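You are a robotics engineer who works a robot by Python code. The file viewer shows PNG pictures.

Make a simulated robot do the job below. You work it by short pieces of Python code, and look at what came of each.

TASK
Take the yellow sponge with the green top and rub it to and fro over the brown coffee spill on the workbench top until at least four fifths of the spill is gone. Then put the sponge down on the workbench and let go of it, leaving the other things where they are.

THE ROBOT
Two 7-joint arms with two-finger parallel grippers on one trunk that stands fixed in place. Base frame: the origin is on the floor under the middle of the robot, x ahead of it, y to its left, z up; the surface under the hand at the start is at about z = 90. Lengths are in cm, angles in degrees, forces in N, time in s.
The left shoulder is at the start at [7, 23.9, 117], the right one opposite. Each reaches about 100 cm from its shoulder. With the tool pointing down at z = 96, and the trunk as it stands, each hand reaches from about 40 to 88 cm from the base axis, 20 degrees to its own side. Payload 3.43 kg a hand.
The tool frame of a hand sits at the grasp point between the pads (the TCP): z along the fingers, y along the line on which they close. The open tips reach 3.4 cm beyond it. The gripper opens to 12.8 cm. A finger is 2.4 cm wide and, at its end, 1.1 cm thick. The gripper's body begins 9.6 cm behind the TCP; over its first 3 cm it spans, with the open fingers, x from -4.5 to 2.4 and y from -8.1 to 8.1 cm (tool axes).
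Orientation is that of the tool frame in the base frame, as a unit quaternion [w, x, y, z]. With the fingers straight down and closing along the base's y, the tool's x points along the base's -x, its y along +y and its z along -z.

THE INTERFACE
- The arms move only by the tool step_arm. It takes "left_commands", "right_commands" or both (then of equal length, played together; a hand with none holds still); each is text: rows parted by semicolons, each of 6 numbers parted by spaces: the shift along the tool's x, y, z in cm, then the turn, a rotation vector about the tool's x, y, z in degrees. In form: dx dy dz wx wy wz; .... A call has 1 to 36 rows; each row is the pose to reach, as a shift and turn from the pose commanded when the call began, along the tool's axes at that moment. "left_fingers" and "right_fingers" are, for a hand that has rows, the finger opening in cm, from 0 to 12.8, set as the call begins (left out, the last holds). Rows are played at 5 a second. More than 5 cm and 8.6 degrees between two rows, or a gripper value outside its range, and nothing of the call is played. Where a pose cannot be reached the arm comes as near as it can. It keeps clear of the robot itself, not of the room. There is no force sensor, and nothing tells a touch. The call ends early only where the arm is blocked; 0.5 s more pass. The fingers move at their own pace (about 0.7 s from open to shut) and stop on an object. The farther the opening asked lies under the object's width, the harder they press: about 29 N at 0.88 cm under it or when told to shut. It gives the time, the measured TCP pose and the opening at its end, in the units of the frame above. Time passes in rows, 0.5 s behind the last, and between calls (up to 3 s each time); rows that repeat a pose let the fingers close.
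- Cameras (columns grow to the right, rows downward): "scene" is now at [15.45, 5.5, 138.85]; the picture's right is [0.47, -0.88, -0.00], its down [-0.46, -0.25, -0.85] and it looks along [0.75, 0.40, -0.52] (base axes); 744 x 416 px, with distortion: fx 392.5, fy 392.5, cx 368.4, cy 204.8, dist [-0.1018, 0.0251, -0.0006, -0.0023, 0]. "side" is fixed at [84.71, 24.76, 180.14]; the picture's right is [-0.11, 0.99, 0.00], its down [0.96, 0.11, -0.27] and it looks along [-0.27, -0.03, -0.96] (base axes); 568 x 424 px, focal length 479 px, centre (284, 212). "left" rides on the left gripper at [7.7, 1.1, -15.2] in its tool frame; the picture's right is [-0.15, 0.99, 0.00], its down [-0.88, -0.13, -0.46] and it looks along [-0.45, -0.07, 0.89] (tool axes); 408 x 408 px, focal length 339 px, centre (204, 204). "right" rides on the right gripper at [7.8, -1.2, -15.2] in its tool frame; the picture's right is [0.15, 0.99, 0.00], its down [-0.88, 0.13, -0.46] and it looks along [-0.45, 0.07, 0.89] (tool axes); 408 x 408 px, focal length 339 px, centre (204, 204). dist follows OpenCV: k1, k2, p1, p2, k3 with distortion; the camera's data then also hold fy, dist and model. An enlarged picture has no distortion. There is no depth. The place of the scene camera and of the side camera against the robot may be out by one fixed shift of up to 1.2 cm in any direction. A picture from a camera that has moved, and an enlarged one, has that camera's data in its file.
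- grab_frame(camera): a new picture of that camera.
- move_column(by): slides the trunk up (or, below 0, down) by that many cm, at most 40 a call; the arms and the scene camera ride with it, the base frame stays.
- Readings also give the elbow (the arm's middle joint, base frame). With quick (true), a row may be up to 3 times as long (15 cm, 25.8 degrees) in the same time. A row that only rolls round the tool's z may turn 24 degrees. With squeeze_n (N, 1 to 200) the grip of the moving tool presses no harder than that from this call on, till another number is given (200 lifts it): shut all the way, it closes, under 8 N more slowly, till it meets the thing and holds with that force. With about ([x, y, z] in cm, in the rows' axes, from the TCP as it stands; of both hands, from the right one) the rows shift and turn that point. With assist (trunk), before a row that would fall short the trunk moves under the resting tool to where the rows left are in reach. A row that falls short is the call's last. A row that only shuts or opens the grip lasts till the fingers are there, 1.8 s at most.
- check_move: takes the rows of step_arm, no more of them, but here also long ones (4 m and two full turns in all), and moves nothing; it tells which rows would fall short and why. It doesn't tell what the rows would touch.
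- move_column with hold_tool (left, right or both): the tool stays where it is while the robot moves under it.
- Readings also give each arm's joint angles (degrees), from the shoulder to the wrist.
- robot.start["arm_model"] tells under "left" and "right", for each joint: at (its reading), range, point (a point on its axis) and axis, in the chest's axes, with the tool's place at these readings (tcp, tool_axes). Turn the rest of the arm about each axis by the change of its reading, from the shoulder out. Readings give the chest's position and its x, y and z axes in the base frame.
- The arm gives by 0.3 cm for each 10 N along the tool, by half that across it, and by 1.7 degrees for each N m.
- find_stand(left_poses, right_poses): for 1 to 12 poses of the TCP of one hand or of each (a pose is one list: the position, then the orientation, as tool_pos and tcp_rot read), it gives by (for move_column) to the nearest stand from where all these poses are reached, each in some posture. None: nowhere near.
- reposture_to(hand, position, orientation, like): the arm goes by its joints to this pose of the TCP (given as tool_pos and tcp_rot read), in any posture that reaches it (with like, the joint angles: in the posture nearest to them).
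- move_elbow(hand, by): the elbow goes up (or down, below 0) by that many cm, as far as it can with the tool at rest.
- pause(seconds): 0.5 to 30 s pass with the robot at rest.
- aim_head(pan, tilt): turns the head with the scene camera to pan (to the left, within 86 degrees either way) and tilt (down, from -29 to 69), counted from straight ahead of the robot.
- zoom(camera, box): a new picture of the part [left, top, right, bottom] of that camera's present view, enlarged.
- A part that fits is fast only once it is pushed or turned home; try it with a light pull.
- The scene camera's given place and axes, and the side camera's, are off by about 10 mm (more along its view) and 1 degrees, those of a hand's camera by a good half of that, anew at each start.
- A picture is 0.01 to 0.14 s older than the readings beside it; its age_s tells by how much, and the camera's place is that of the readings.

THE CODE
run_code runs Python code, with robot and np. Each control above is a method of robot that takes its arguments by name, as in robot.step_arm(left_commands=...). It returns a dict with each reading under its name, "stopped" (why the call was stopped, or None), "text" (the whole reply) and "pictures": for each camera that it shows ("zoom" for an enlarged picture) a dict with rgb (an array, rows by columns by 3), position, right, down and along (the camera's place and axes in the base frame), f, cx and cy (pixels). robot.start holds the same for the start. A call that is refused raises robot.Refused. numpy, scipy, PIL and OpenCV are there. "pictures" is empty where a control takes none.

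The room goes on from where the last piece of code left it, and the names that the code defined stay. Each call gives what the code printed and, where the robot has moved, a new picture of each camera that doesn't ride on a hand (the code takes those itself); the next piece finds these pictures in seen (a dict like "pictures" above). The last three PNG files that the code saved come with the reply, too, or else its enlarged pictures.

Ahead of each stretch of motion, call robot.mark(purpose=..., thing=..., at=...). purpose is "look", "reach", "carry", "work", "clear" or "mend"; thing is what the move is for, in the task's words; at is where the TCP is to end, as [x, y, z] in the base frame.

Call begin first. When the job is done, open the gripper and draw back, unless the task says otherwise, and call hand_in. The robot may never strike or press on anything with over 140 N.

Request:
begin()

```text
The code runs in /workdir/runs/start0.
t: 0.0
left_tool_pos: [42.39, 30.78, 121.27]
left_tcp_rot: [0.0, -0.002, 1.0, -0.001]
left_opening: 12.81
left_joint angles: [-13.4, 134.3, 37.0, 118.9, 135.4, -82.8, 46.1]
left_elbow: [16.99, 53.21, 147.31]
right_tool_pos: [60.18, -3.67, 113.8]
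right_tcp_rot: [-0.001, 0.0, 1.0, -0.001]
right_opening: 12.8
right_joint angles: [107.6, 17.9, -84.1, 87.6, -73.5, 101.6, -107.7]
right_elbow: [46.63, -33.92, 130.19]
trunk travel left (down, up): [-65.0, 29.0]
chest position: [0.31, 0.16, 116.98]
chest axes: [[1.0, 0.0, -0.0036], [0.0, 1.0, -0.001], [0.0036, 0.001, 1.0]]
head pan, tilt: [28.3, 31.4]
at 0 s; pictures: scene, side
```

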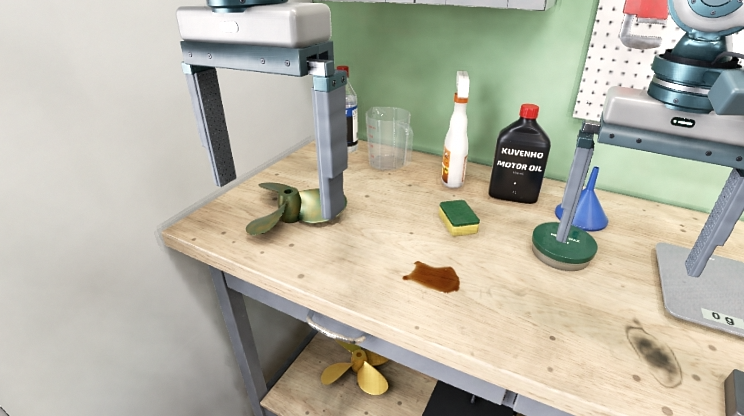

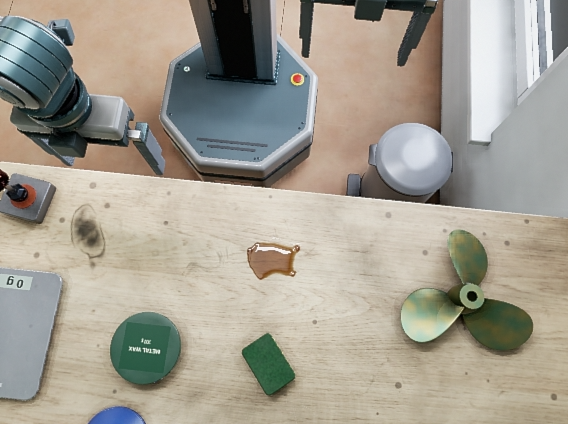

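```python
import numpy as np, cv2
from PIL import Image
print(robot.start.keys())
for k,v in robot.start['pictures'].items():
    print(k,{a:b for a,b in v.items() if a!='rgb'})
print(robot.start['arm_model'])
z1=robot.zoom(camera='side',box=[220,320,320,410])
z2=robot.zoom(camera='scene',box=[415,180,505,250])
z3=robot.zoom(camera='side',box=[225,215,325,305])
for z in (z1,z2,z3):
    print({a:b for a,b in z['pictures']['zoom'].items() if a!='rgb'}, z['pictures']['zoom']['rgb'].shape)
```

```text
dict_keys(['stopped', 'text', 't', 'left_tool_pos', 'left_tcp_rot', 'left_opening', 'left_joint angles', 'left_elbow', 'right_tool_pos', 'right_tcp_rot', 'right_opening', 'right_joint angles', 'right_elbow', 'trunk travel left (down, up)', 'chest position', 'chest axes', 'head pan, tilt', 'pictures', 'arm_model'])
scene {'position': array([ 15.45,   5.5 , 138.85]), 'right': array([ 4.739e-01, -8.806e-01, -8.000e-04]), 'down': array([-0.4622, -0.248 , -0.8514]), 'along': array([ 0.7495,  0.4039, -0.5246]), 'f': 392.5, 'cx': 368.4, 'cy': 204.8, 'fy': 392.5, 'dist': array([-0.1018,  0.0251, -0.0006, -0.0023,  0.    ]), 'model': 'radial', 'age_s': 0.05}
right {'position': array([ 52.36,  -4.77, 129.03]), 'right': array([-1.464e-01,  9.893e-01, -4.000e-04]), 'down': array([0.8818, 0.1307, 0.4532]), 'along': array([ 0.4483,  0.066 , -0.8914]), 'f': 339.2, 'cx': 204.0, 'cy': 204.0, 'age_s': 0.051}
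left {'position': array([ 34.59,  31.77, 136.33]), 'right': array([ 0.1431,  0.9897, -0.0025]), 'down': array([ 0.8813, -0.1263,  0.4554]), 'along': array([ 0.4503, -0.0673, -0.8904]), 'f': 339.2, 'cx': 204.0, 'cy': 204.0, 'age_s': 0.029}
side {'position': array([ 84.71,  24.76, 180.14]), 'right': array([-0.1093,  0.994 ,  0.    ]), 'down': array([ 0.9579,  0.1053, -0.267 ]), 'along': array([-0.2654, -0.0292, -0.9637]), 'f': 478.6, 'cx': 284.0, 'cy': 212.0, 'age_s': 0.086}
{'left': {'at': [-13.37, 134.34, 36.99, 118.88, 135.4, -82.76, 46.08], 'range': [[-66.0, 170.0], [-23.0, 147.0], [-147.0, 147.0], [2.0, 144.0], [-164.0, 164.0], [-115.0, 115.0], [-172.0, 172.0]], 'point': [[6.58, 16.21, 0.08], [6.58, 23.82, 0.08], [8.62, 33.01, 8.84], [16.25, 53.06, 30.04], [25.52, 46.75, 31.05], [41.31, 30.42, 28.26], [41.35, 30.43, 22.76]], 'axis': [[0.0, -1.0, -0.001], [0.9737, 0.0002, -0.2277], [-0.1592, -0.7145, -0.6813], [0.4557, 0.559, -0.6927], [-0.69, 0.7135, 0.1219], [-0.7194, -0.6946, -0.0058], [-0.007, -0.0011, 1.0]], 'slides': [False, False, False, False, False, False, False], 'tcp': [41.48, 30.45, 4.66], 'tool_axes': [[-1.0, -0.0013, -0.007], [-0.0013, 1.0, 0.0011], [0.007, 0.0011, -1.0]]}, 'right': {'at': [107.61, 17.89, -84.12, 87.6, -73.55, 101.61, -107.73], 'range': [[-66.0, 170.0], [-23.0, 147.0], [-147.0, 147.0], [2.0, 144.0], [-164.0, 164.0], [-115.0, 115.0], [-172.0, 172.0]], 'point': [[6.58, -16.45, 0.04], [6.58, -24.06, 0.04], [18.22, -28.02, 3.77], [46.24, -34.15, 13.12], [52.36, -25.24, 16.24], [59.17, -3.89, 20.91], [59.2, -3.88, 15.41]], 'axis': [[0.0, -1.0, -0.001], [0.306, 0.001, -0.952], [0.906, -0.3075, 0.2909], [-0.3343, -0.0984, 0.9373], [0.2974, 0.9327, 0.204], [-0.9524, 0.3048, -0.0055], [0.0061, 0.001, -1.0]], 'slides': [False, False, False, False,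 False, False, False], 'tcp': [59.31, -3.86, -2.69], 'tool_axes': [[-1.0, 0.0003, -0.0061], [0.0003, 1.0, 0.001], [0.0061, 0.001, -1.0]]}}
{'position': array([ 84.71,  24.76, 180.14]), 'right': array([-0.1093,  0.994 ,  0.    ]), 'down': array([ 0.9579,  0.1053, -0.267 ]), 'along': array([-0.2654, -0.0292, -0.9637]), 'f': 2254.9, 'cx': 350.0, 'cy': -508.8, 'age_s': 0.086} (424, 568, 3)
{'position': array([ 15.45,   5.5 , 138.85]), 'right': array([ 4.739e-01, -8.806e-01, -8.000e-04]), 'down': array([-0.4622, -0.248 , -0.8514]), 'along': array([ 0.7495,  0.4039, -0.5246]), 'f': 2301.3, 'cx': -172.2, 'cy': 147.3, 'age_s': 0.05} (417, 744, 3)
{'position': array([ 84.71,  24.76, 180.14]), 'right': array([-0.1093,  0.994 ,  0.    ]), 'down': array([ 0.9579,  0.1053, -0.267 ]), 'along': array([-0.2654, -0.0292, -0.9637]), 'f': 2254.9, 'cx': 326.4, 'cy': -14.1, 'age_s': 0.086} (424, 568, 3)
at 0 s; pictures: 002_zoom.png, 003_zoom.png, 004_zoom.png
```

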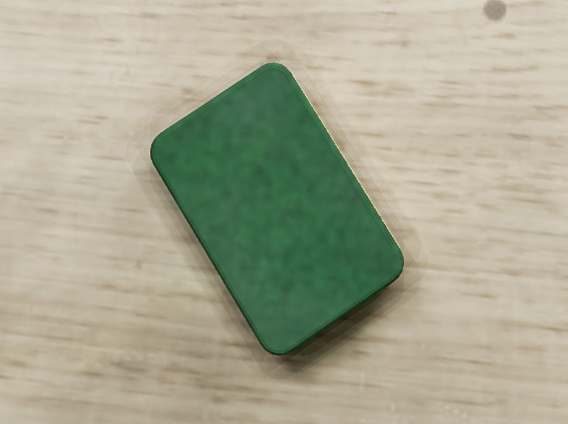

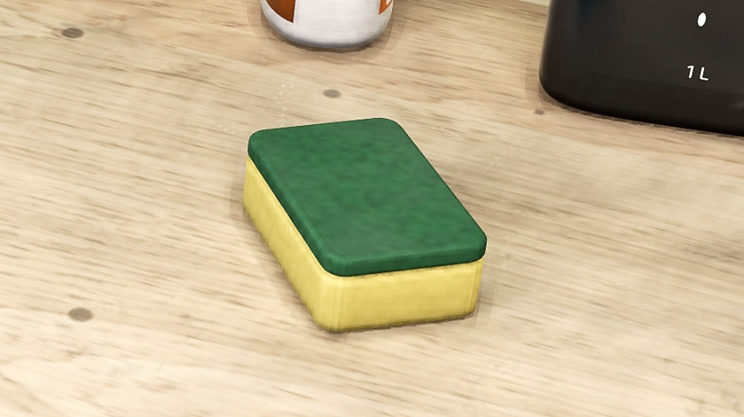

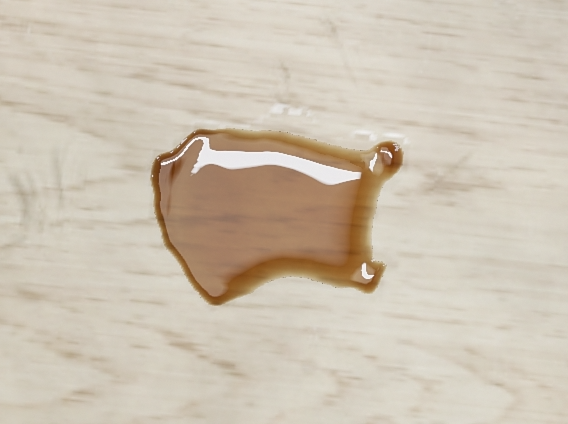

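```python
def ray(c,u,v):
    if 'dist' in c and c.get('dist') is not None:
        K=np.array([[c['f'],0,c['cx']],[0,c.get('fy',c['f']),c['cy']],[0,0,1]])
        x,y=cv2.undistortPoints(np.array([[[u,v]]],float),K,np.array(c['dist']))[0,0]
    else:
        x,y=(u-c['cx'])/c['f'],(v-c['cy'])/c['f']
    d=np.array(c['along'])+x*np.array(c['right'])+y*np.array(c['down'])
    return np.array(c['position'],float),d/np.linalg.norm(d)
def onz(c,u,v,z):
    p,d=ray(c,u,v); return p+d*(z-p[2])/d[2]
def tri(*rs):
    A=np.zeros((3,3));b=np.zeros(3)
    for p,d in rs:
        M=np.eye(3)-np.outer(d,d);A+=M;b+=M@p
    X=np.linalg.solve(A,b)
    return X,[round(float(np.linalg.norm(np.cross(X-p,d))),2) for p,d in rs]
def proj(c,X):
    q=np.array(X,float)-c['position']; x=q@c['right']/(q@c['along']); y=q@c['down']/(q@c['along'])
    if c.get('dist') is not None:
        k1,k2,p1,p2,k3=c['dist'];r2=x*x+y*y;s=1+k1*r2+k2*r2**2+k3*r2**3
        x,y=x*s+2*p1*x*y+p2*(r2+2*x*x),y*s+p1*(r2+2*y*y)+2*p2*x*y
    return np.array([c['cx']+c['f']*x,c['cy']+c['f']*y])
np.set_printoptions(precision=2,suppress=True)
c1,c2,c3=[z['pictures']['zoom'] for z in (z1,z2,z3)]
# top corners
pairs=[((279,58),(243,133)),((146,146),(335,267)),((272,360),(494,246)),((409,266),(394,115))]
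for a,b in pairs:
    print(tri(ray(c1,*a),ray(c2,*b)), onz(c1,*a,93),onz(c2,*b,93))
print('bottom',onz(c2,328,334,90),onz(c2,478,314,90))
for p in [(156,160),(200,130),(390,143),(383,268),(370,291),(215,303),(165,245),(280,210)]:
    print(p,onz(c3,*p,90))
z4=robot.zoom(camera='scene',box=[390,245,480,310]); c4=z4['pictures']['zoom']
Image.fromarray(c4['rgb']).save('a.png')
Image.fromarray(np.hstack([robot.start['pictures']['left']['rgb'],robot.start['pictures']['right']['rgb']])).resize((1632,816)).save('b.png')
```

```text
(array([82.54, 23.57, 97.59]), [1.61, 1.61]) [82.92 21.88 93.  ] [89.41 27.26 93.  ]
(array([85.91, 19.63, 91.25]), [2.53, 2.53]) [86.61 17.35 93.  ] [82.32 21.37 93.  ]
(array([94.5 , 20.47, 87.3 ]), [2.33, 2.33]) [93.49 22.88 93.  ] [86.25 16.8  93.  ]
(array([90.21, 24.7 , 94.63]), [2.79, 2.79]) [89.74 27.48 93.  ] [93.46 22.55 93.  ]
bottom [82.49 21.33 90.  ] [86.24 16.92 90.  ]
(156, 160) [67.93 15.95 90.  ]
(200, 130) [66.51 17.57 90.  ]
(390, 143) [66.2  25.33 90.  ]
(383, 268) [71.3  25.57 90.  ]
(370, 291) [72.28 25.14 90.  ]
(215, 303) [73.43 19.04 90.  ]
(165, 245) [71.34 16.76 90.  ]
(280, 210) [69.42 21.19 90.  ]
at 0 s; pictures: a.png, b.png
```

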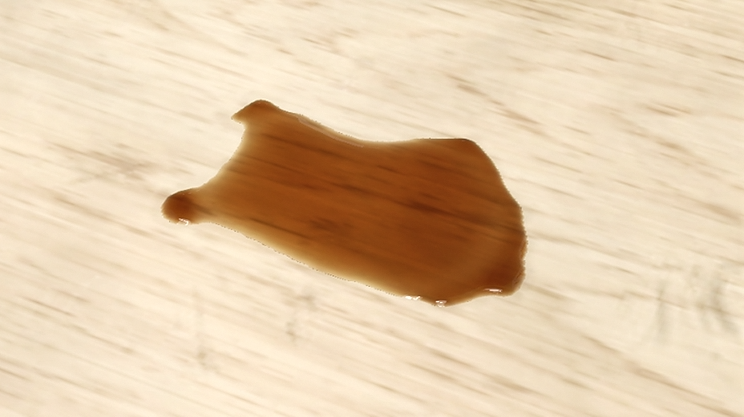

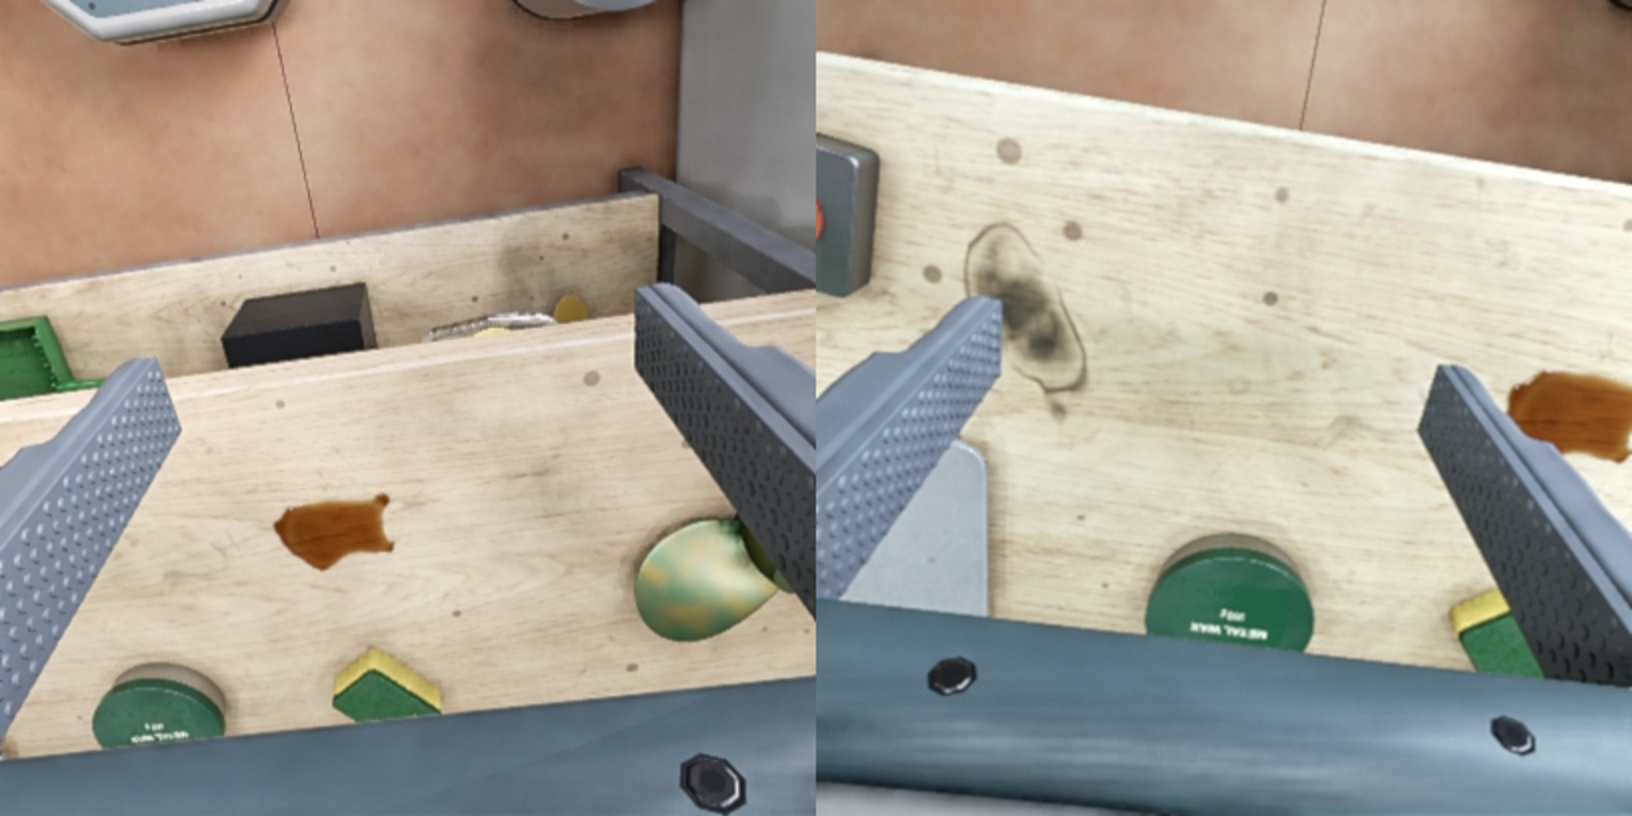

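```python
pairs=[((279,58),(335,267)),((146,146),(494,246)),((272,360),(394,115)),((409,266),(243,133))]
for a,b in pairs:
    print(tri(ray(c1,*a),ray(c2,*b)))
L=robot.start['pictures']['left'];R=robot.start['pictures']['right']
zl=robot.zoom(camera='left',box=[120,220,240,370])['pictures']['zoom']
zr=robot.zoom(camera='right',box=[300,160,408,345])['pictures']['zoom']
Image.fromarray(zl['rgb']).resize((816,816),Image.LANCZOS).save('a.png');Image.fromarray(zr['rgb']).resize((816,816),Image.LANCZOS).save('b.png')
print(zl['rgb'].shape,zr['rgb'].shape)
print(tri(ray(c3,388,157),ray(c4,181,206),ray(L,191.5,250)))
print(tri(ray(c3,215,303),ray(c4,470,139),ray(L,161,285)))
print(tri(ray(c3,388,157),ray(c4,181,206)))
print(tri(ray(c3,215,303),ray(c4,470,139)))
```

```text
(array([82.95, 21.7 , 92.53]), [0.18, 0.18])
(array([86.66, 17.1 , 92.68]), [0.23, 0.23])
(array([93.53, 22.73, 92.93]), [0.16, 0.16])
(array([89.77, 27.43, 92.77]), [0.06, 0.06])
(408, 408, 3) (408, 408, 3)
(array([66.58, 25.18, 89.47]), [0.15, 0.13, 0.26])
(array([73.27, 18.71, 89.53]), [0.32, 0.1, 0.35])
(array([66.66, 25.33, 89.4 ]), [0.02, 0.02])
(array([73.4 , 18.87, 89.51]), [0.14, 0.14])
at 0 s; pictures: a.png, b.png
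```

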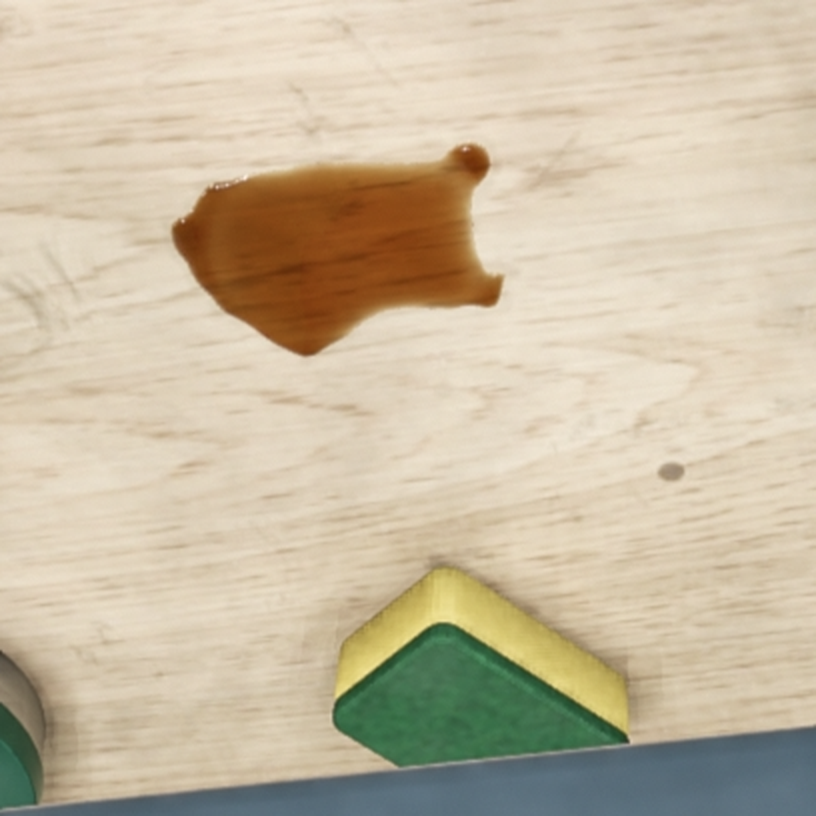

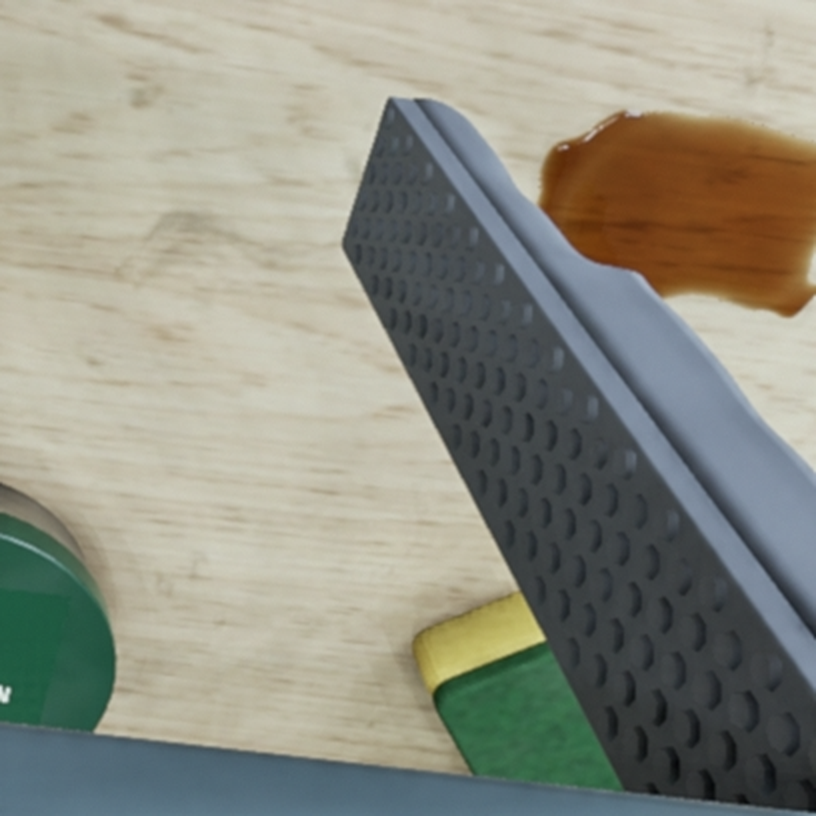

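```python
from scipy.spatial.transform import Rotation as Rot, Slerp
def q2R(q): return Rot.from_quat([q[1],q[2],q[3],q[0]])
def R2q(R):
    q=R.as_quat(); return [q[3],q[0],q[1],q[2]]
R0=q2R([0,0,1,0])
def ori(yaw,tilt): return Rot.from_euler('z',yaw,degrees=True)*Rot.from_euler('y',-tilt,degrees=True)*R0
print(ori(40,22).as_matrix())
cmd_p=np.array(robot.start['left_tool_pos'],float); cmd_R=q2R(robot.start['left_tcp_rot'])
def rows(poses,p0=None,Rr=None):
    p0=cmd_p if p0 is None else p0; Rr=cmd_R if Rr is None else Rr
    out=[]
    for p,R in poses:
        d=Rr.inv().apply(np.array(p)-p0); w=(Rr.inv()*R).as_rotvec(degrees=True)
        out.append(' '.join('%.3f'%a for a in [*d,*w]))
    return '; '.join(out)
S=np.array([88.2,22.2]); u=np.array([np.cos(np.radians(40)),np.sin(np.radians(40))])
for t in (15,20,25,30):
    Rg=ori(40,t); zt=Rg.apply([0,0,1])
    g=np.array([*S,91.6])-2.4*zt
    pre=g-8*zt
    r=robot.check_move(left_commands=rows([(pre,Rg),(g,Rg),(g+[-2,0,4],Rg),([69,21,97],ori(0,t)),([69,14,93.7],ori(0,t)),([69,28,93.7],ori(0,t))]))
    print(t,g,r['text'])
sc=robot.start['pictures']['scene']
for n,p in dict(spray=(452,187),oil=(513,202),tin=(562,262),funnel=(580,226),jug=(387,167),prop=(320,218)).items(): print(n,onz(sc,*p,89.5))
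```

```text
[[-0.71 -0.64  0.29]
 [-0.6   0.77  0.24]
 [-0.37  0.   -0.93]]
15 [87.72 21.8  93.92] left hand would fall short: row 1, 2, 3, 4, 5, 6 (row 1: joint 1, 2 at its end (1 is at the shoulder); short by 17.9 cm and 16.0 degrees; another posture of the arm reaches the last pose; with assist the robot looks for a place from which the rows are in reach)
20 [87.57 21.67 93.86] left hand would fall short: row 1, 2, 3, 4, 5, 6 (row 1: joint 1, 2 at its end (1 is at the shoulder); short by 17.2 cm and 15.0 degrees; another posture of the arm reaches the last pose; with assist the robot looks for a place from which the rows are in reach)
25 [87.42 21.55 93.78] left hand would fall short: row 1, 2, 3, 4, 5, 6 (row 1: joint 1, 2 at its end (1 is at the shoulder); short by 16.8 cm and 16.0 degrees; another posture of the arm reaches the last pose; with assist the robot looks for a place from which the rows are in reach)
30 [87.28 21.43 93.68] left hand would fall short: row 1, 2, 3, 4, 5, 6 (row 1: joint 1, 2 at its end (1 is at the shoulder); short by 16.5 cm and 17.0 degrees; another posture of the arm reaches the last pose; with assist the robot looks for a place from which the rows are in reach)
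spray [104.02  28.5   89.5 ]
oil [103.94  12.72  89.5 ]
tin [85.07 -0.65 89.5 ]
funnel [100.58  -3.22  89.5 ]
jug [106.51  48.55  89.5 ]
prop [75.71 50.48 89.5 ]
at 0 s; pictures: scene, side
```

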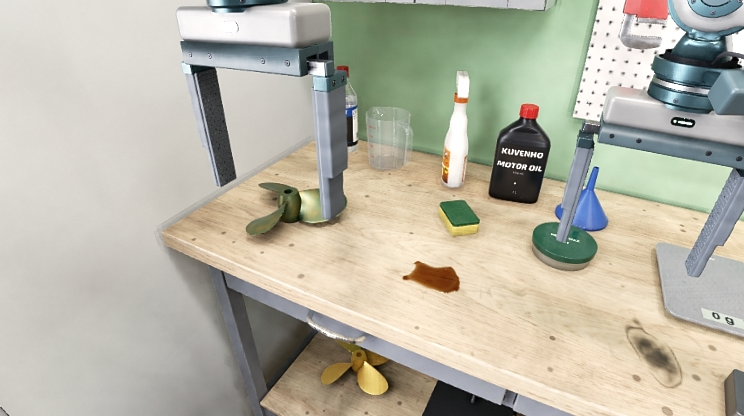

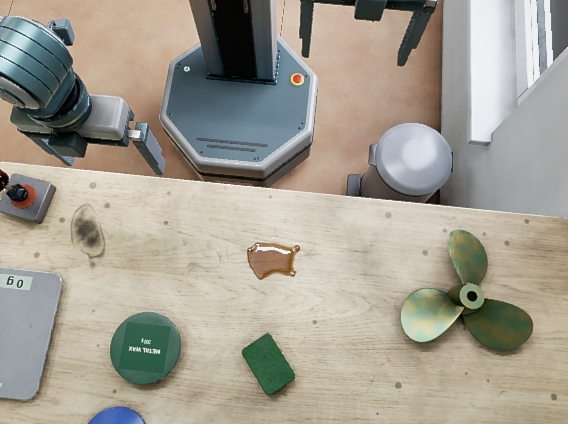

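```python
from scipy.optimize import least_squares
M=robot.start['arm_model']['left']
CP=np.array(robot.start['chest position']); CA=np.array(robot.start['chest axes']).T
lo,hi=np.array(M['range']).T; q0=np.array(M['at'])
def fk(q,full=False):
    Rm=np.eye(3);t=np.zeros(3);pts=[]
    for i in range(7):
        p=np.array(M['point'][i]);a=np.array(M['axis'][i]);a=a/np.linalg.norm(a)
        pts.append(CP+CA@(Rm@p+t))
        Ri=Rot.from_rotvec(a*np.radians(q[i]-q0[i])).as_matrix()
        t=t+Rm@(p-Ri@p);Rm=Rm@Ri
    P=CP+CA@(Rm@np.array(M['tcp'])+t); Rt=CA@Rm@np.array(M['tool_axes']).T
    return (P,Rot.from_matrix(Rt),np.array(pts)) if full else (P,Rot.from_matrix(Rt))
print(fk(q0,True))
def ik(p,R,qi,w=0.003):
    def f(q):
        P,Rt=fk(q); return np.r_[P-p,(Rt*R.inv()).as_rotvec(degrees=True)*0.5,w*(q-qi)]
    s=least_squares(f,np.clip(qi,lo+3.1,hi-3.1),bounds=(lo+3,hi-3)); return s.x,np.linalg.norm(s.fun[:6])
rng=np.random.default_rng(0)
for t in (20,25):
    Rg=ori(40,t); zt=Rg.apply([0,0,1]); g=np.array([*S,91.6])-2.4*zt
    print('tilt',t)
    for k in range(14):
        qi=q0 if k==0 else rng.uniform(lo,hi)
        q,e=ik(g,Rg,qi)
        if e<0.2: print(q.round(0),round(e,2),fk(q,True)[2][3], np.abs(q-q0).max().round())
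    print(robot.find_stand(left_poses=[[*g,*R2q(Rg)],[69,14,93.7,*R2q(ori(0,t))],[69,28,93.7,*R2q(ori(0,t))]])['text'])
```

```text
(array([ 41.81,  30.61, 121.46]), Rotation.from_matrix(array([[-1., -0.,  0.],
                            [-0.,  1.,  0.],
                            [-0.,  0., -1.]])), array([[  6.89,  16.37, 117.02],
       [  6.89,  23.98, 117.01],
       [  8.96,  33.18, 125.76],
       [ 16.67,  53.25, 146.91],
       [ 25.94,  46.94, 147.89],
       [ 41.72,  30.61, 145.06],
       [ 41.74,  30.61, 139.56]]))
tilt 20
[ 102.    4. -144.   36.  123.  -63.   65.] 0.0 [ 49.39  24.68 123.33] 181.0
[ 100.  -17.  135.   36. -143.  -59.   35.] 0.02 [ 48.25  13.56 122.25] 278.0
[  96.  -20.  115.   36. -122.  -64.   30.] 0.01 [ 48.09  12.1  119.88] 258.0
[  76.    3.  -35.   36. -161.   94. -126.] 0.01 [ 49.19  24.52 109.45] 296.0
[  85.    9.  -74.   36. -124.   86. -115.] 0.01 [ 49.59  27.87 114.09] 259.0
[  90.   10.  -91.   36. -108.   81. -113.] 0.01 [ 49.65  28.21 116.61] 243.0
[ 100.    6. -133.   36.  -68.   67. -113.] 0.0 [ 49.51  25.96 122.19] 204.0
[  79.  -18.   48.   36.  118.   84. -150.] 0.0 [ 48.08  13.28 111.09] 197.0
[ 76.   3. -34.  36.  19. -94.  54.] 0.01 [ 49.19  24.5  109.44] 131.0
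by: None
tilt 25
[ 78.   9. -56.  44.  35. -92.  65.] 0.01 [ 49.03  28.13 109.7 ] 125.0
[ 69.  -6.  -5.  44. -15. -96.  44.] 0.01 [ 47.87  19.58 104.85] 151.0
[  96.   11. -112.   44.   84.  -73.   76.] 0.0 [ 49.43  29.27 119.99] 149.0
[ 69.  -6.  -5.  44. -16. -96.  43.] 0.0 [ 47.86  19.44 104.86] 151.0
[  99.    9. -123.   44.  -86.   68. -104.] 0.02 [ 49.36  28.31 121.96] 221.0
by: None
at 0 s; pictures: scene, side
```

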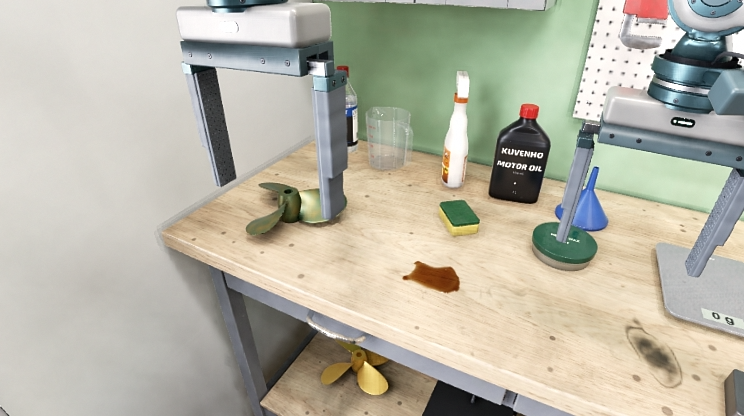

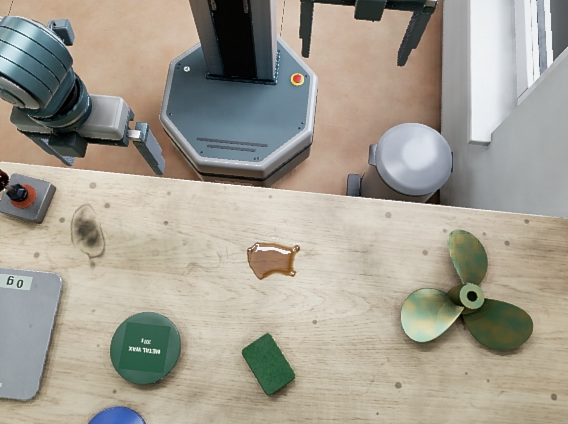

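```python
for t in (20,25,30):
    Rg=ori(40,t); zt=Rg.apply([0,0,1]); g=np.array([*S,91.6])-2.4*zt
    for n,P in dict(g=[*g,*R2q(Rg)],a=[69,14,93.7,*R2q(ori(0,t))],a2=[69,17,93.7,*R2q(ori(0,t))],b=[69,28,93.7,*R2q(ori(0,t))],c=[69,14,93.7,*R2q(ori(-20,t))]).items():
        print(t,n,robot.find_stand(left_poses=[[float(a) for a in P]])['text'])
sd=robot.start['pictures']['side']
print('wall/floor',onz(sd,441,60,0),onz(sd,443,10,0),onz(L,340,30,0),onz(L,339,80,0))
print('table corner',onz(sc,160,233,89.5),onz(sc,312,140,89.5), onz(sd,560,217,89.5), onz(sd,10,163,89.5))
for z in (90,100,110): print('sill',z,onz(sd,470,142,z),onz(sd,490,142,z))
zz=robot.zoom(camera='side',box=[340,0,568,230])
```

```text
20 g by: None
20 a by: 0.0
20 a2 by: 0.0
20 b by: 0.0
20 c by: 0.0
25 g by: None
25 a by: 0.0
25 a2 by: 0.0
25 b by: 0.0
25 c by: 0.0
30 g by: 0.0
30 a by: 0.0
30 a2 by: 0.0
30 b by: 0.0
30 c by: 0.0
wall/floor [-39.39  78.75   0.  ] [-64.74  79.07   0.  ] [41.33 79.55  0.  ] [58.44 79.81  0.  ]
table corner [53.89 78.2  89.5 ] [112.99  79.12  89.5 ] [54.85 75.88 89.5 ] [ 55.58 -34.2   89.5 ]
sill 90 [41.04 58.07 90.  ] [40.59 62.12 90.  ]
sill 100 [ 45.88  54.38 100.  ] [ 45.49  57.98 100.  ]
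sill 110 [ 50.73  50.68 110.  ] [ 50.38  53.83 110.  ]
at 0 s; pictures: scene, side, 031_zoom.png
```

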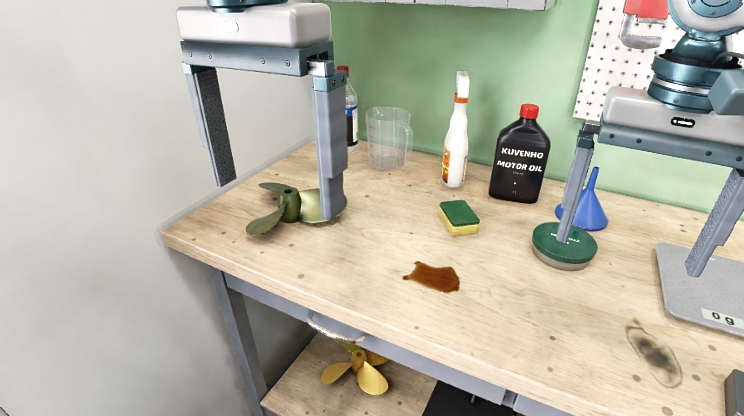

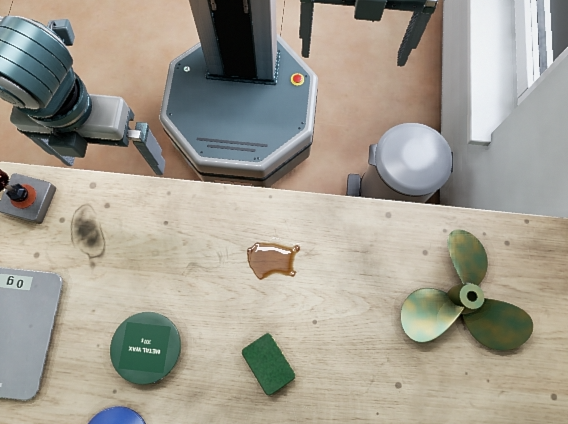

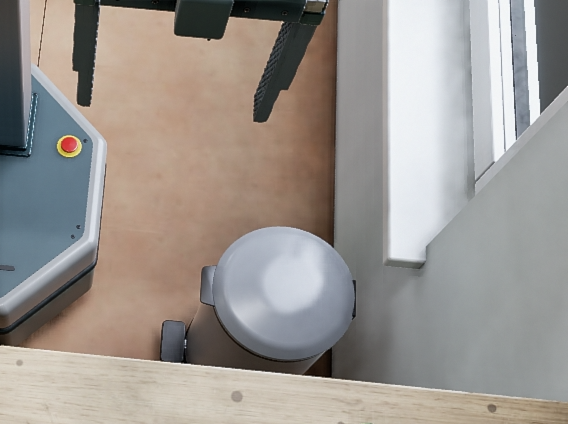

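```python
for t in (27,28,29):
    Rg=ori(40,t); zt=Rg.apply([0,0,1]); g=np.array([*S,91.6])-2.4*zt
    print(t,robot.find_stand(left_poses=[[float(a) for a in [*g,*R2q(Rg)]]])['text'])
T=30
pre=np.array([79,20.5,106.]);Rpre=ori(28,T)
print(robot.find_stand(left_poses=[[float(a) for a in [*pre,*R2q(Rpre)]]])['text'])
for q3 in (-40,-60,-75,-90,-105,-120):
    def f(q):
        P,Rt=fk(q); return np.r_[P-pre,(Rt*Rpre.inv()).as_rotvec(degrees=True)*0.5,(q[2]-q3)]
    q=least_squares(f,[100,15,q3,65,70,-80,70]).x
    print(q.round(0),'elbow',fk(q,True)[2][3])
    out=[]
    for s in np.linspace(0,1,9):
        P,Rt,pts=fk(q0+(q-q0)*s,True)
        print('    ',P.round(0),Rt.apply([0,0,1]),pts[3].round(0),pts[5].round(0))
```

```text
27 by: 0.0
28 by: 0.0
29 by: 0.0
by: 10.0
[  73.   15.  -40.   80.   27. -116.   57.] elbow [ 47.67  32.91 106.83]
     [ 42.  31. 121.] [ 0.  0. -1.] [ 17.  53. 147.] [ 42.  31. 145.]
     [ 44.  43. 122.] [ 0.2  -0.03 -0.98] [ 11.  61. 139.] [ 40.  44. 145.]
     [ 46.  54. 119.] [ 0.31 -0.05 -0.95] [  8.  65. 129.] [ 38.  55. 141.]
     [ 48.  60. 111.] [ 0.36 -0.06 -0.93] [ 10.  67. 118.] [ 40.  62. 133.]
     [ 53.  61. 103.] [ 0.35 -0.09 -0.93] [ 15.  65. 109.] [ 45.  63. 125.]
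     [60. 56. 97.] [ 0.32 -0.09 -0.94] [ 24.  61. 102.] [ 53.  58. 119.]
     [68. 46. 95.] [ 0.3  -0.04 -0.95] [ 33.  53. 100.] [ 61.  47. 117.]
     [75. 34. 98.] [ 0.33  0.07 -0.94] [ 42.  44. 102.] [ 67.  32. 120.]
     [ 79.  21. 106.] [ 0.44  0.23 -0.87] [ 48.  33. 107.] [ 69.  15. 126.]
[  82.   22.  -60.   80.   46. -107.   70.] elbow [ 47.43  37.65 112.96]
     [ 42.  31. 121.] [ 0.  0. -1.] [ 17.  53. 147.] [ 42.  31. 145.]
     [ 44.  43. 122.] [ 0.18 -0.06 -0.98] [ 10.  60. 140.] [ 40.  44. 145.]
     [ 45.  53. 118.] [ 0.27 -0.1  -0.96] [  8.  65. 130.] [ 38.  55. 141.]
     [ 47.  58. 111.] [ 0.31 -0.15 -0.94] [  9.  67. 120.] [ 40.  62. 133.]
     [ 53.  58. 103.] [ 0.3  -0.19 -0.94] [ 15.  66. 111.] [ 46.  62. 125.]
     [60. 52. 97.] [ 0.26 -0.19 -0.95] [ 23.  62. 106.] [ 54.  57. 119.]
     [68. 43. 95.] [ 0.24 -0.12 -0.96] [ 33.  56. 104.] [ 62.  46. 118.]
     [74. 32. 99.] [ 0.3   0.03 -0.95] [ 41.  47. 107.] [ 67.  31. 121.]
     [ 79.  21. 106.] [ 0.44  0.23 -0.87] [ 47.  38. 113.] [ 69.  15. 126.]
[ 90.  25. -75.  80.  57. -99.  76.] elbow [ 46.94  39.53 117.95]
     [ 42.  31. 121.] [ 0.  0. -1.] [ 17.  53. 147.] [ 42.  31. 145.]
     [ 44.  43. 122.] [ 0.17 -0.08 -0.98] [ 10.  60. 140.] [ 40.  45. 145.]
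     [ 45.  52. 118.] [ 0.26 -0.15 -0.95] [  7.  65. 130.] [ 38.  56. 140.]
     [ 47.  57. 110.] [ 0.29 -0.22 -0.93] [  9.  67. 121.] [ 40.  62. 132.]
     [ 53.  55. 102.] [ 0.28 -0.27 -0.92] [ 15.  66. 112.] [ 46.  62. 124.]
     [60. 49. 97.] [ 0.24 -0.27 -0.93] [ 23.  62. 107.] [ 54.  56. 119.]
     [68. 40. 96.] [ 0.22 -0.18 -0.96] [ 33.  57. 107.] [ 62.  44. 118.]
     [74. 30. 99.] [ 0.28 -0.   -0.96] [ 41.  49. 111.] [ 68.  30. 121.]
     [ 79.  21. 106.] [ 0.44  0.23 -0.87] [ 47.  40. 118.] [ 69.  15. 126.]
[ 99.  26. -90.  80.  67. -90.  80.] elbow [ 46.26  40.13 123.03]
     [ 42.  31. 121.] [ 0.  0. -1.] [ 17.  53. 147.] [ 42.  31. 145.]
     [ 43.  43. 122.] [ 0.16 -0.1  -0.98] [ 10.  60. 140.] [ 40.  45. 145.]
     [ 44.  52. 117.] [ 0.26 -0.19 -0.95] [  7.  65. 130.] [ 38.  56. 139.]
     [ 47.  55. 109.] [ 0.29 -0.28 -0.91] [  9.  67. 121.] [ 41.  62. 131.]
     [ 53.  53. 101.] [ 0.27 -0.35 -0.9 ] [ 15.  66. 113.] [ 47.  61. 123.]
     [60. 46. 96.] [ 0.21 -0.35 -0.91] [ 24.  63. 109.] [ 55.  54. 118.]
     [68. 37. 95.] [ 0.19 -0.25 -0.95] [ 34.  57. 109.] [ 63.  42. 118.]
     [74. 28. 99.] [ 0.26 -0.04 -0.96] [ 42.  49. 115.] [ 68.  29. 121.]
     [ 79.  21. 106.] [ 0.44  0.23 -0.87] [ 46.  40. 123.] [ 69.  15. 126.]
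[ 107.   25. -105.   80.   77.  -81.   84.] elbow [ 45.4   39.53 128.08]
     [ 42.  31. 121.] [ 0.  0. -1.] [ 17.  53. 147.] [ 42.  31. 145.]
     [ 43.  43. 121.] [ 0.16 -0.13 -0.98] [  9.  60. 140.] [ 39.  46. 144.]
     [ 44.  51. 116.] [ 0.26 -0.25 -0.93] [  6.  65. 130.] [ 38.  57. 138.]
     [ 48.  54. 108.] [ 0.29 -0.36 -0.89] [  9.  67. 120.] [ 41.  62. 129.]
     [ 54.  50. 100.] [ 0.26 -0.44 -0.86] [ 16.  66. 113.] [ 48.  60. 121.]
     [61. 42. 96.] [ 0.19 -0.43 -0.88] [ 25.  62. 110.] [ 57.  52. 117.]
     [68. 32. 95.] [ 0.16 -0.31 -0.94] [ 35.  56. 112.] [ 64.  40. 117.]
     [74. 25. 98.] [ 0.24 -0.07 -0.97] [ 42.  48. 119.] [ 68.  27. 121.]
     [ 79.  21. 106.] [ 0.44  0.23 -0.87] [ 45.  40. 128.] [ 69.  15. 126.]
[ 115.   22. -120.   80.   86.  -71.   85.] elbow [ 44.37  37.65 132.99]
     [ 42.  31. 121.] [ 0.  0. -1.] [ 17.  53. 147.] [ 42.  31. 145.]
     [ 43.  43. 121.] [ 0.16 -0.16 -0.97] [  9.  60. 140.] [ 39.  46. 144.]
     [ 45.  50. 115.] [ 0.27 -0.31 -0.91] [  6.  65. 129.] [ 38.  58. 137.]
     [ 49.  52. 107.] [ 0.29 -0.45 -0.85] [  9.  67. 119.] [ 42.  62. 127.]
     [55. 46. 99.] [ 0.24 -0.53 -0.81] [ 17.  66. 112.] [ 49.  59. 118.]
     [62. 37. 95.] [ 0.16 -0.52 -0.84] [ 27.  61. 110.] [ 58.  49. 115.]
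     [68. 27. 94.] [ 0.13 -0.38 -0.92] [ 37.  55. 114.] [ 65.  36. 116.]
     [73. 22. 97.] [ 0.22 -0.11 -0.97] [ 43.  47. 122.] [ 68.  24. 120.]
     [ 79.  20. 106.] [ 0.44  0.23 -0.87] [ 44.  38. 133.] [ 69.  15. 126.]
at 0 s; pictures: scene, side
```

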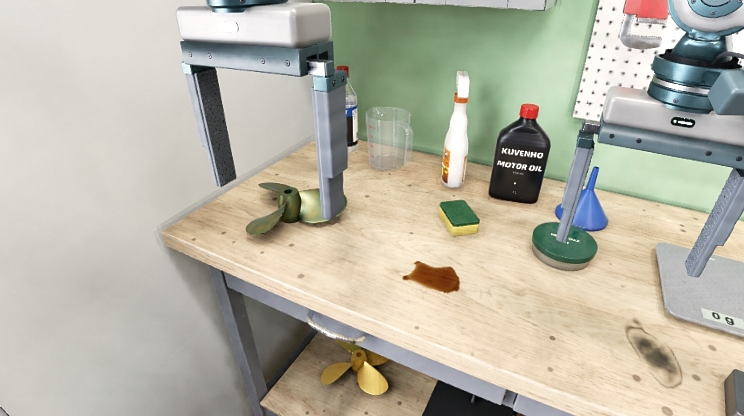

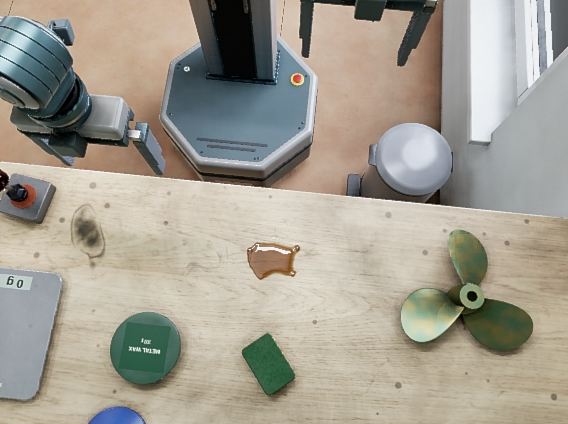

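```python
T=28
pre=np.array([76,25,109.]);Rpre=ori(25,T)
fs=robot.find_stand(left_poses=[[float(a) for a in [*pre,*R2q(Rpre)]]]);print(fs['text'])
def f(q):
    P,Rt=fk(q); return np.r_[P-pre,(Rt*Rpre.inv()).as_rotvec(degrees=True)*0.5,(q[2]+90)]
ql=least_squares(f,[100,15,-90,65,70,-80,70]).x; print(ql)
def show(r): print(r['text'])
if fs.get('by')==0:
    robot.mark(purpose='reach',thing='yellow sponge with the green top',at=[float(a) for a in pre])
    try:
        r=robot.reposture_to(hand='left',position=[float(a) for a in pre],orientation=[float(a) for a in R2q(Rpre)],like=[float(a) for a in ql]); show(r)
        cmd_p,cmd_R=pre.copy(),Rpre
        L1=robot.grab_frame(camera='left')['pictures']['left']
        Image.fromarray(L1['rgb']).resize((816,816),Image.LANCZOS).save('a.png')
    except robot.Refused as e: print('refused',e)
```

```text
by: 0.0
[102.25  33.79 -90.    86.46  72.42 -91.08  76.24]
t: 7.0
left_tool_pos: [76.01, 25.07, 108.98]
left_tcp_rot: [0.236, -0.211, 0.947, 0.053]
left_opening: 12.81
left_joint angles: [100.5, 34.1, -86.0, 87.8, 70.6, -94.2, 76.3]
left_elbow: [43.63, 45.2, 123.56]
right_tool_pos: [60.18, -3.72, 113.81]
right_tcp_rot: [-0.001, 0.0, 1.0, -0.001]
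right_opening: 12.8
right_joint angles: [107.9, 17.9, -84.0, 87.6, -73.3, 101.9, -107.6]
right_elbow: [46.65, -34.06, 130.0]
trunk travel left (down, up): [-65.0, 29.0]
chest position: [0.57, 0.08, 116.86]
chest axes: [[1.0, 0.0, -0.0048], [0.0, 1.0, -0.0006], [0.0048, 0.0006, 1.0]]
head pan, tilt: [28.3, 31.4]
at 7 s; pictures: scene, side, a.png
```

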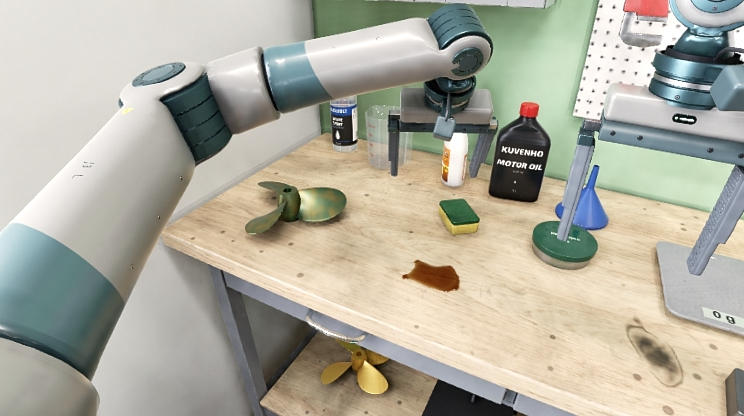

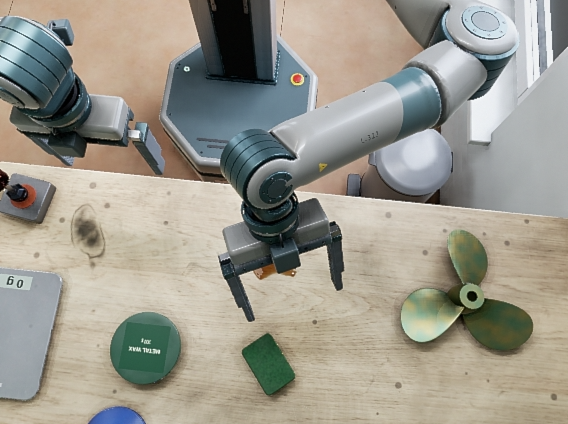

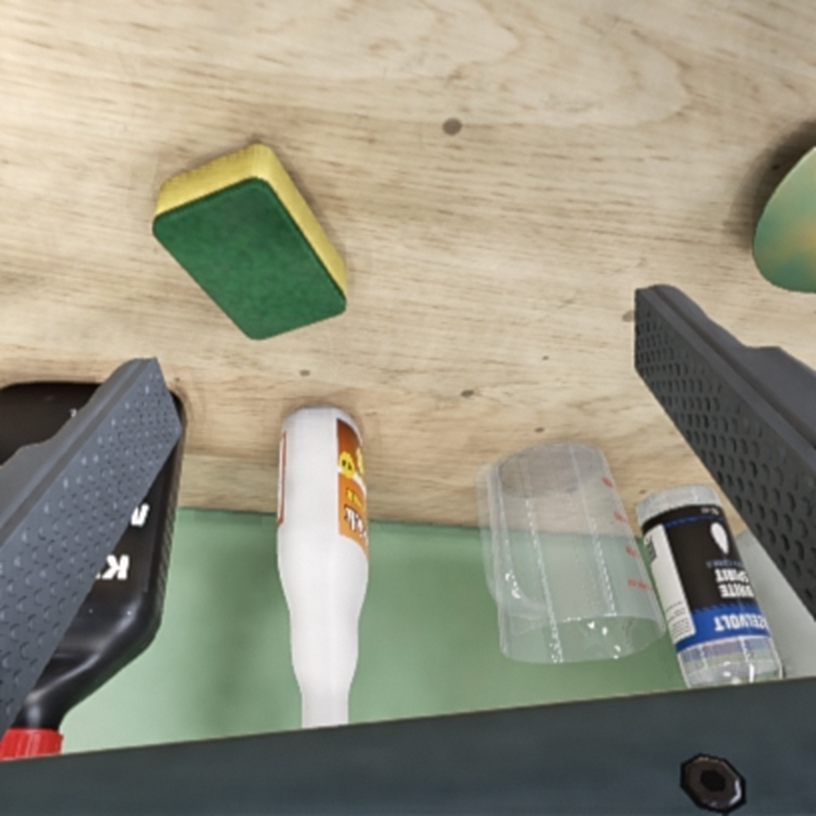

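```python
rp=np.array(r['left_tool_pos']);rR=q2R(r['left_tcp_rot'])
tips={ (sx,sy):rp+rR.apply([1.2*sx,6.4*sy,3.4]) for sx in (1,-1) for sy in (1,-1)}
for k,X in tips.items(): print(k,X,proj(L1,X)*2)
zs=robot.zoom(camera='side',box=[220,240,360,345])['pictures']['zoom']
zc=robot.zoom(camera='scene',box=[375,115,505,190])['pictures']['zoom']
zh=robot.zoom(camera='left',box=[60,40,240,220])['pictures']['zoom']
def draw(c,pts,name,s=2):
    im=cv2.resize(c['rgb'],None,fx=s,fy=s,interpolation=cv2.INTER_CUBIC)
    for X in pts:
        p=proj(c,X)*s; cv2.circle(im,(int(p[0]),int(p[1])),3,(255,0,0),-1)
    Image.fromarray(im).save(name)
spc=[tri(ray(c1,*a),ray(c2,*b))[0] for a,b in pairs]
allp=list(tips.values())+[rp+rR.apply([1.2*sx,7.5*sy,3.4]) for sx in (1,-1) for sy in (1,-1)]
draw(zs,allp,'a.png');draw(zc,allp,'b.png');draw(zh,spc+[[p[0],p[1],89.5] for p in spc],'c.png')
```

```text
(1, 1) [ 73.78  31.09 105.42] [624.31 292.63]
(1, -1) [ 79.21  19.51 105.41] [189.79 353.19]
(-1, 1) [ 75.7   31.99 106.55] [624.47 368.95]
(-1, -1) [ 81.13  20.41 106.54] [212.03 423.37]
at 7 s; pictures: a.png, b.png, c.png
```

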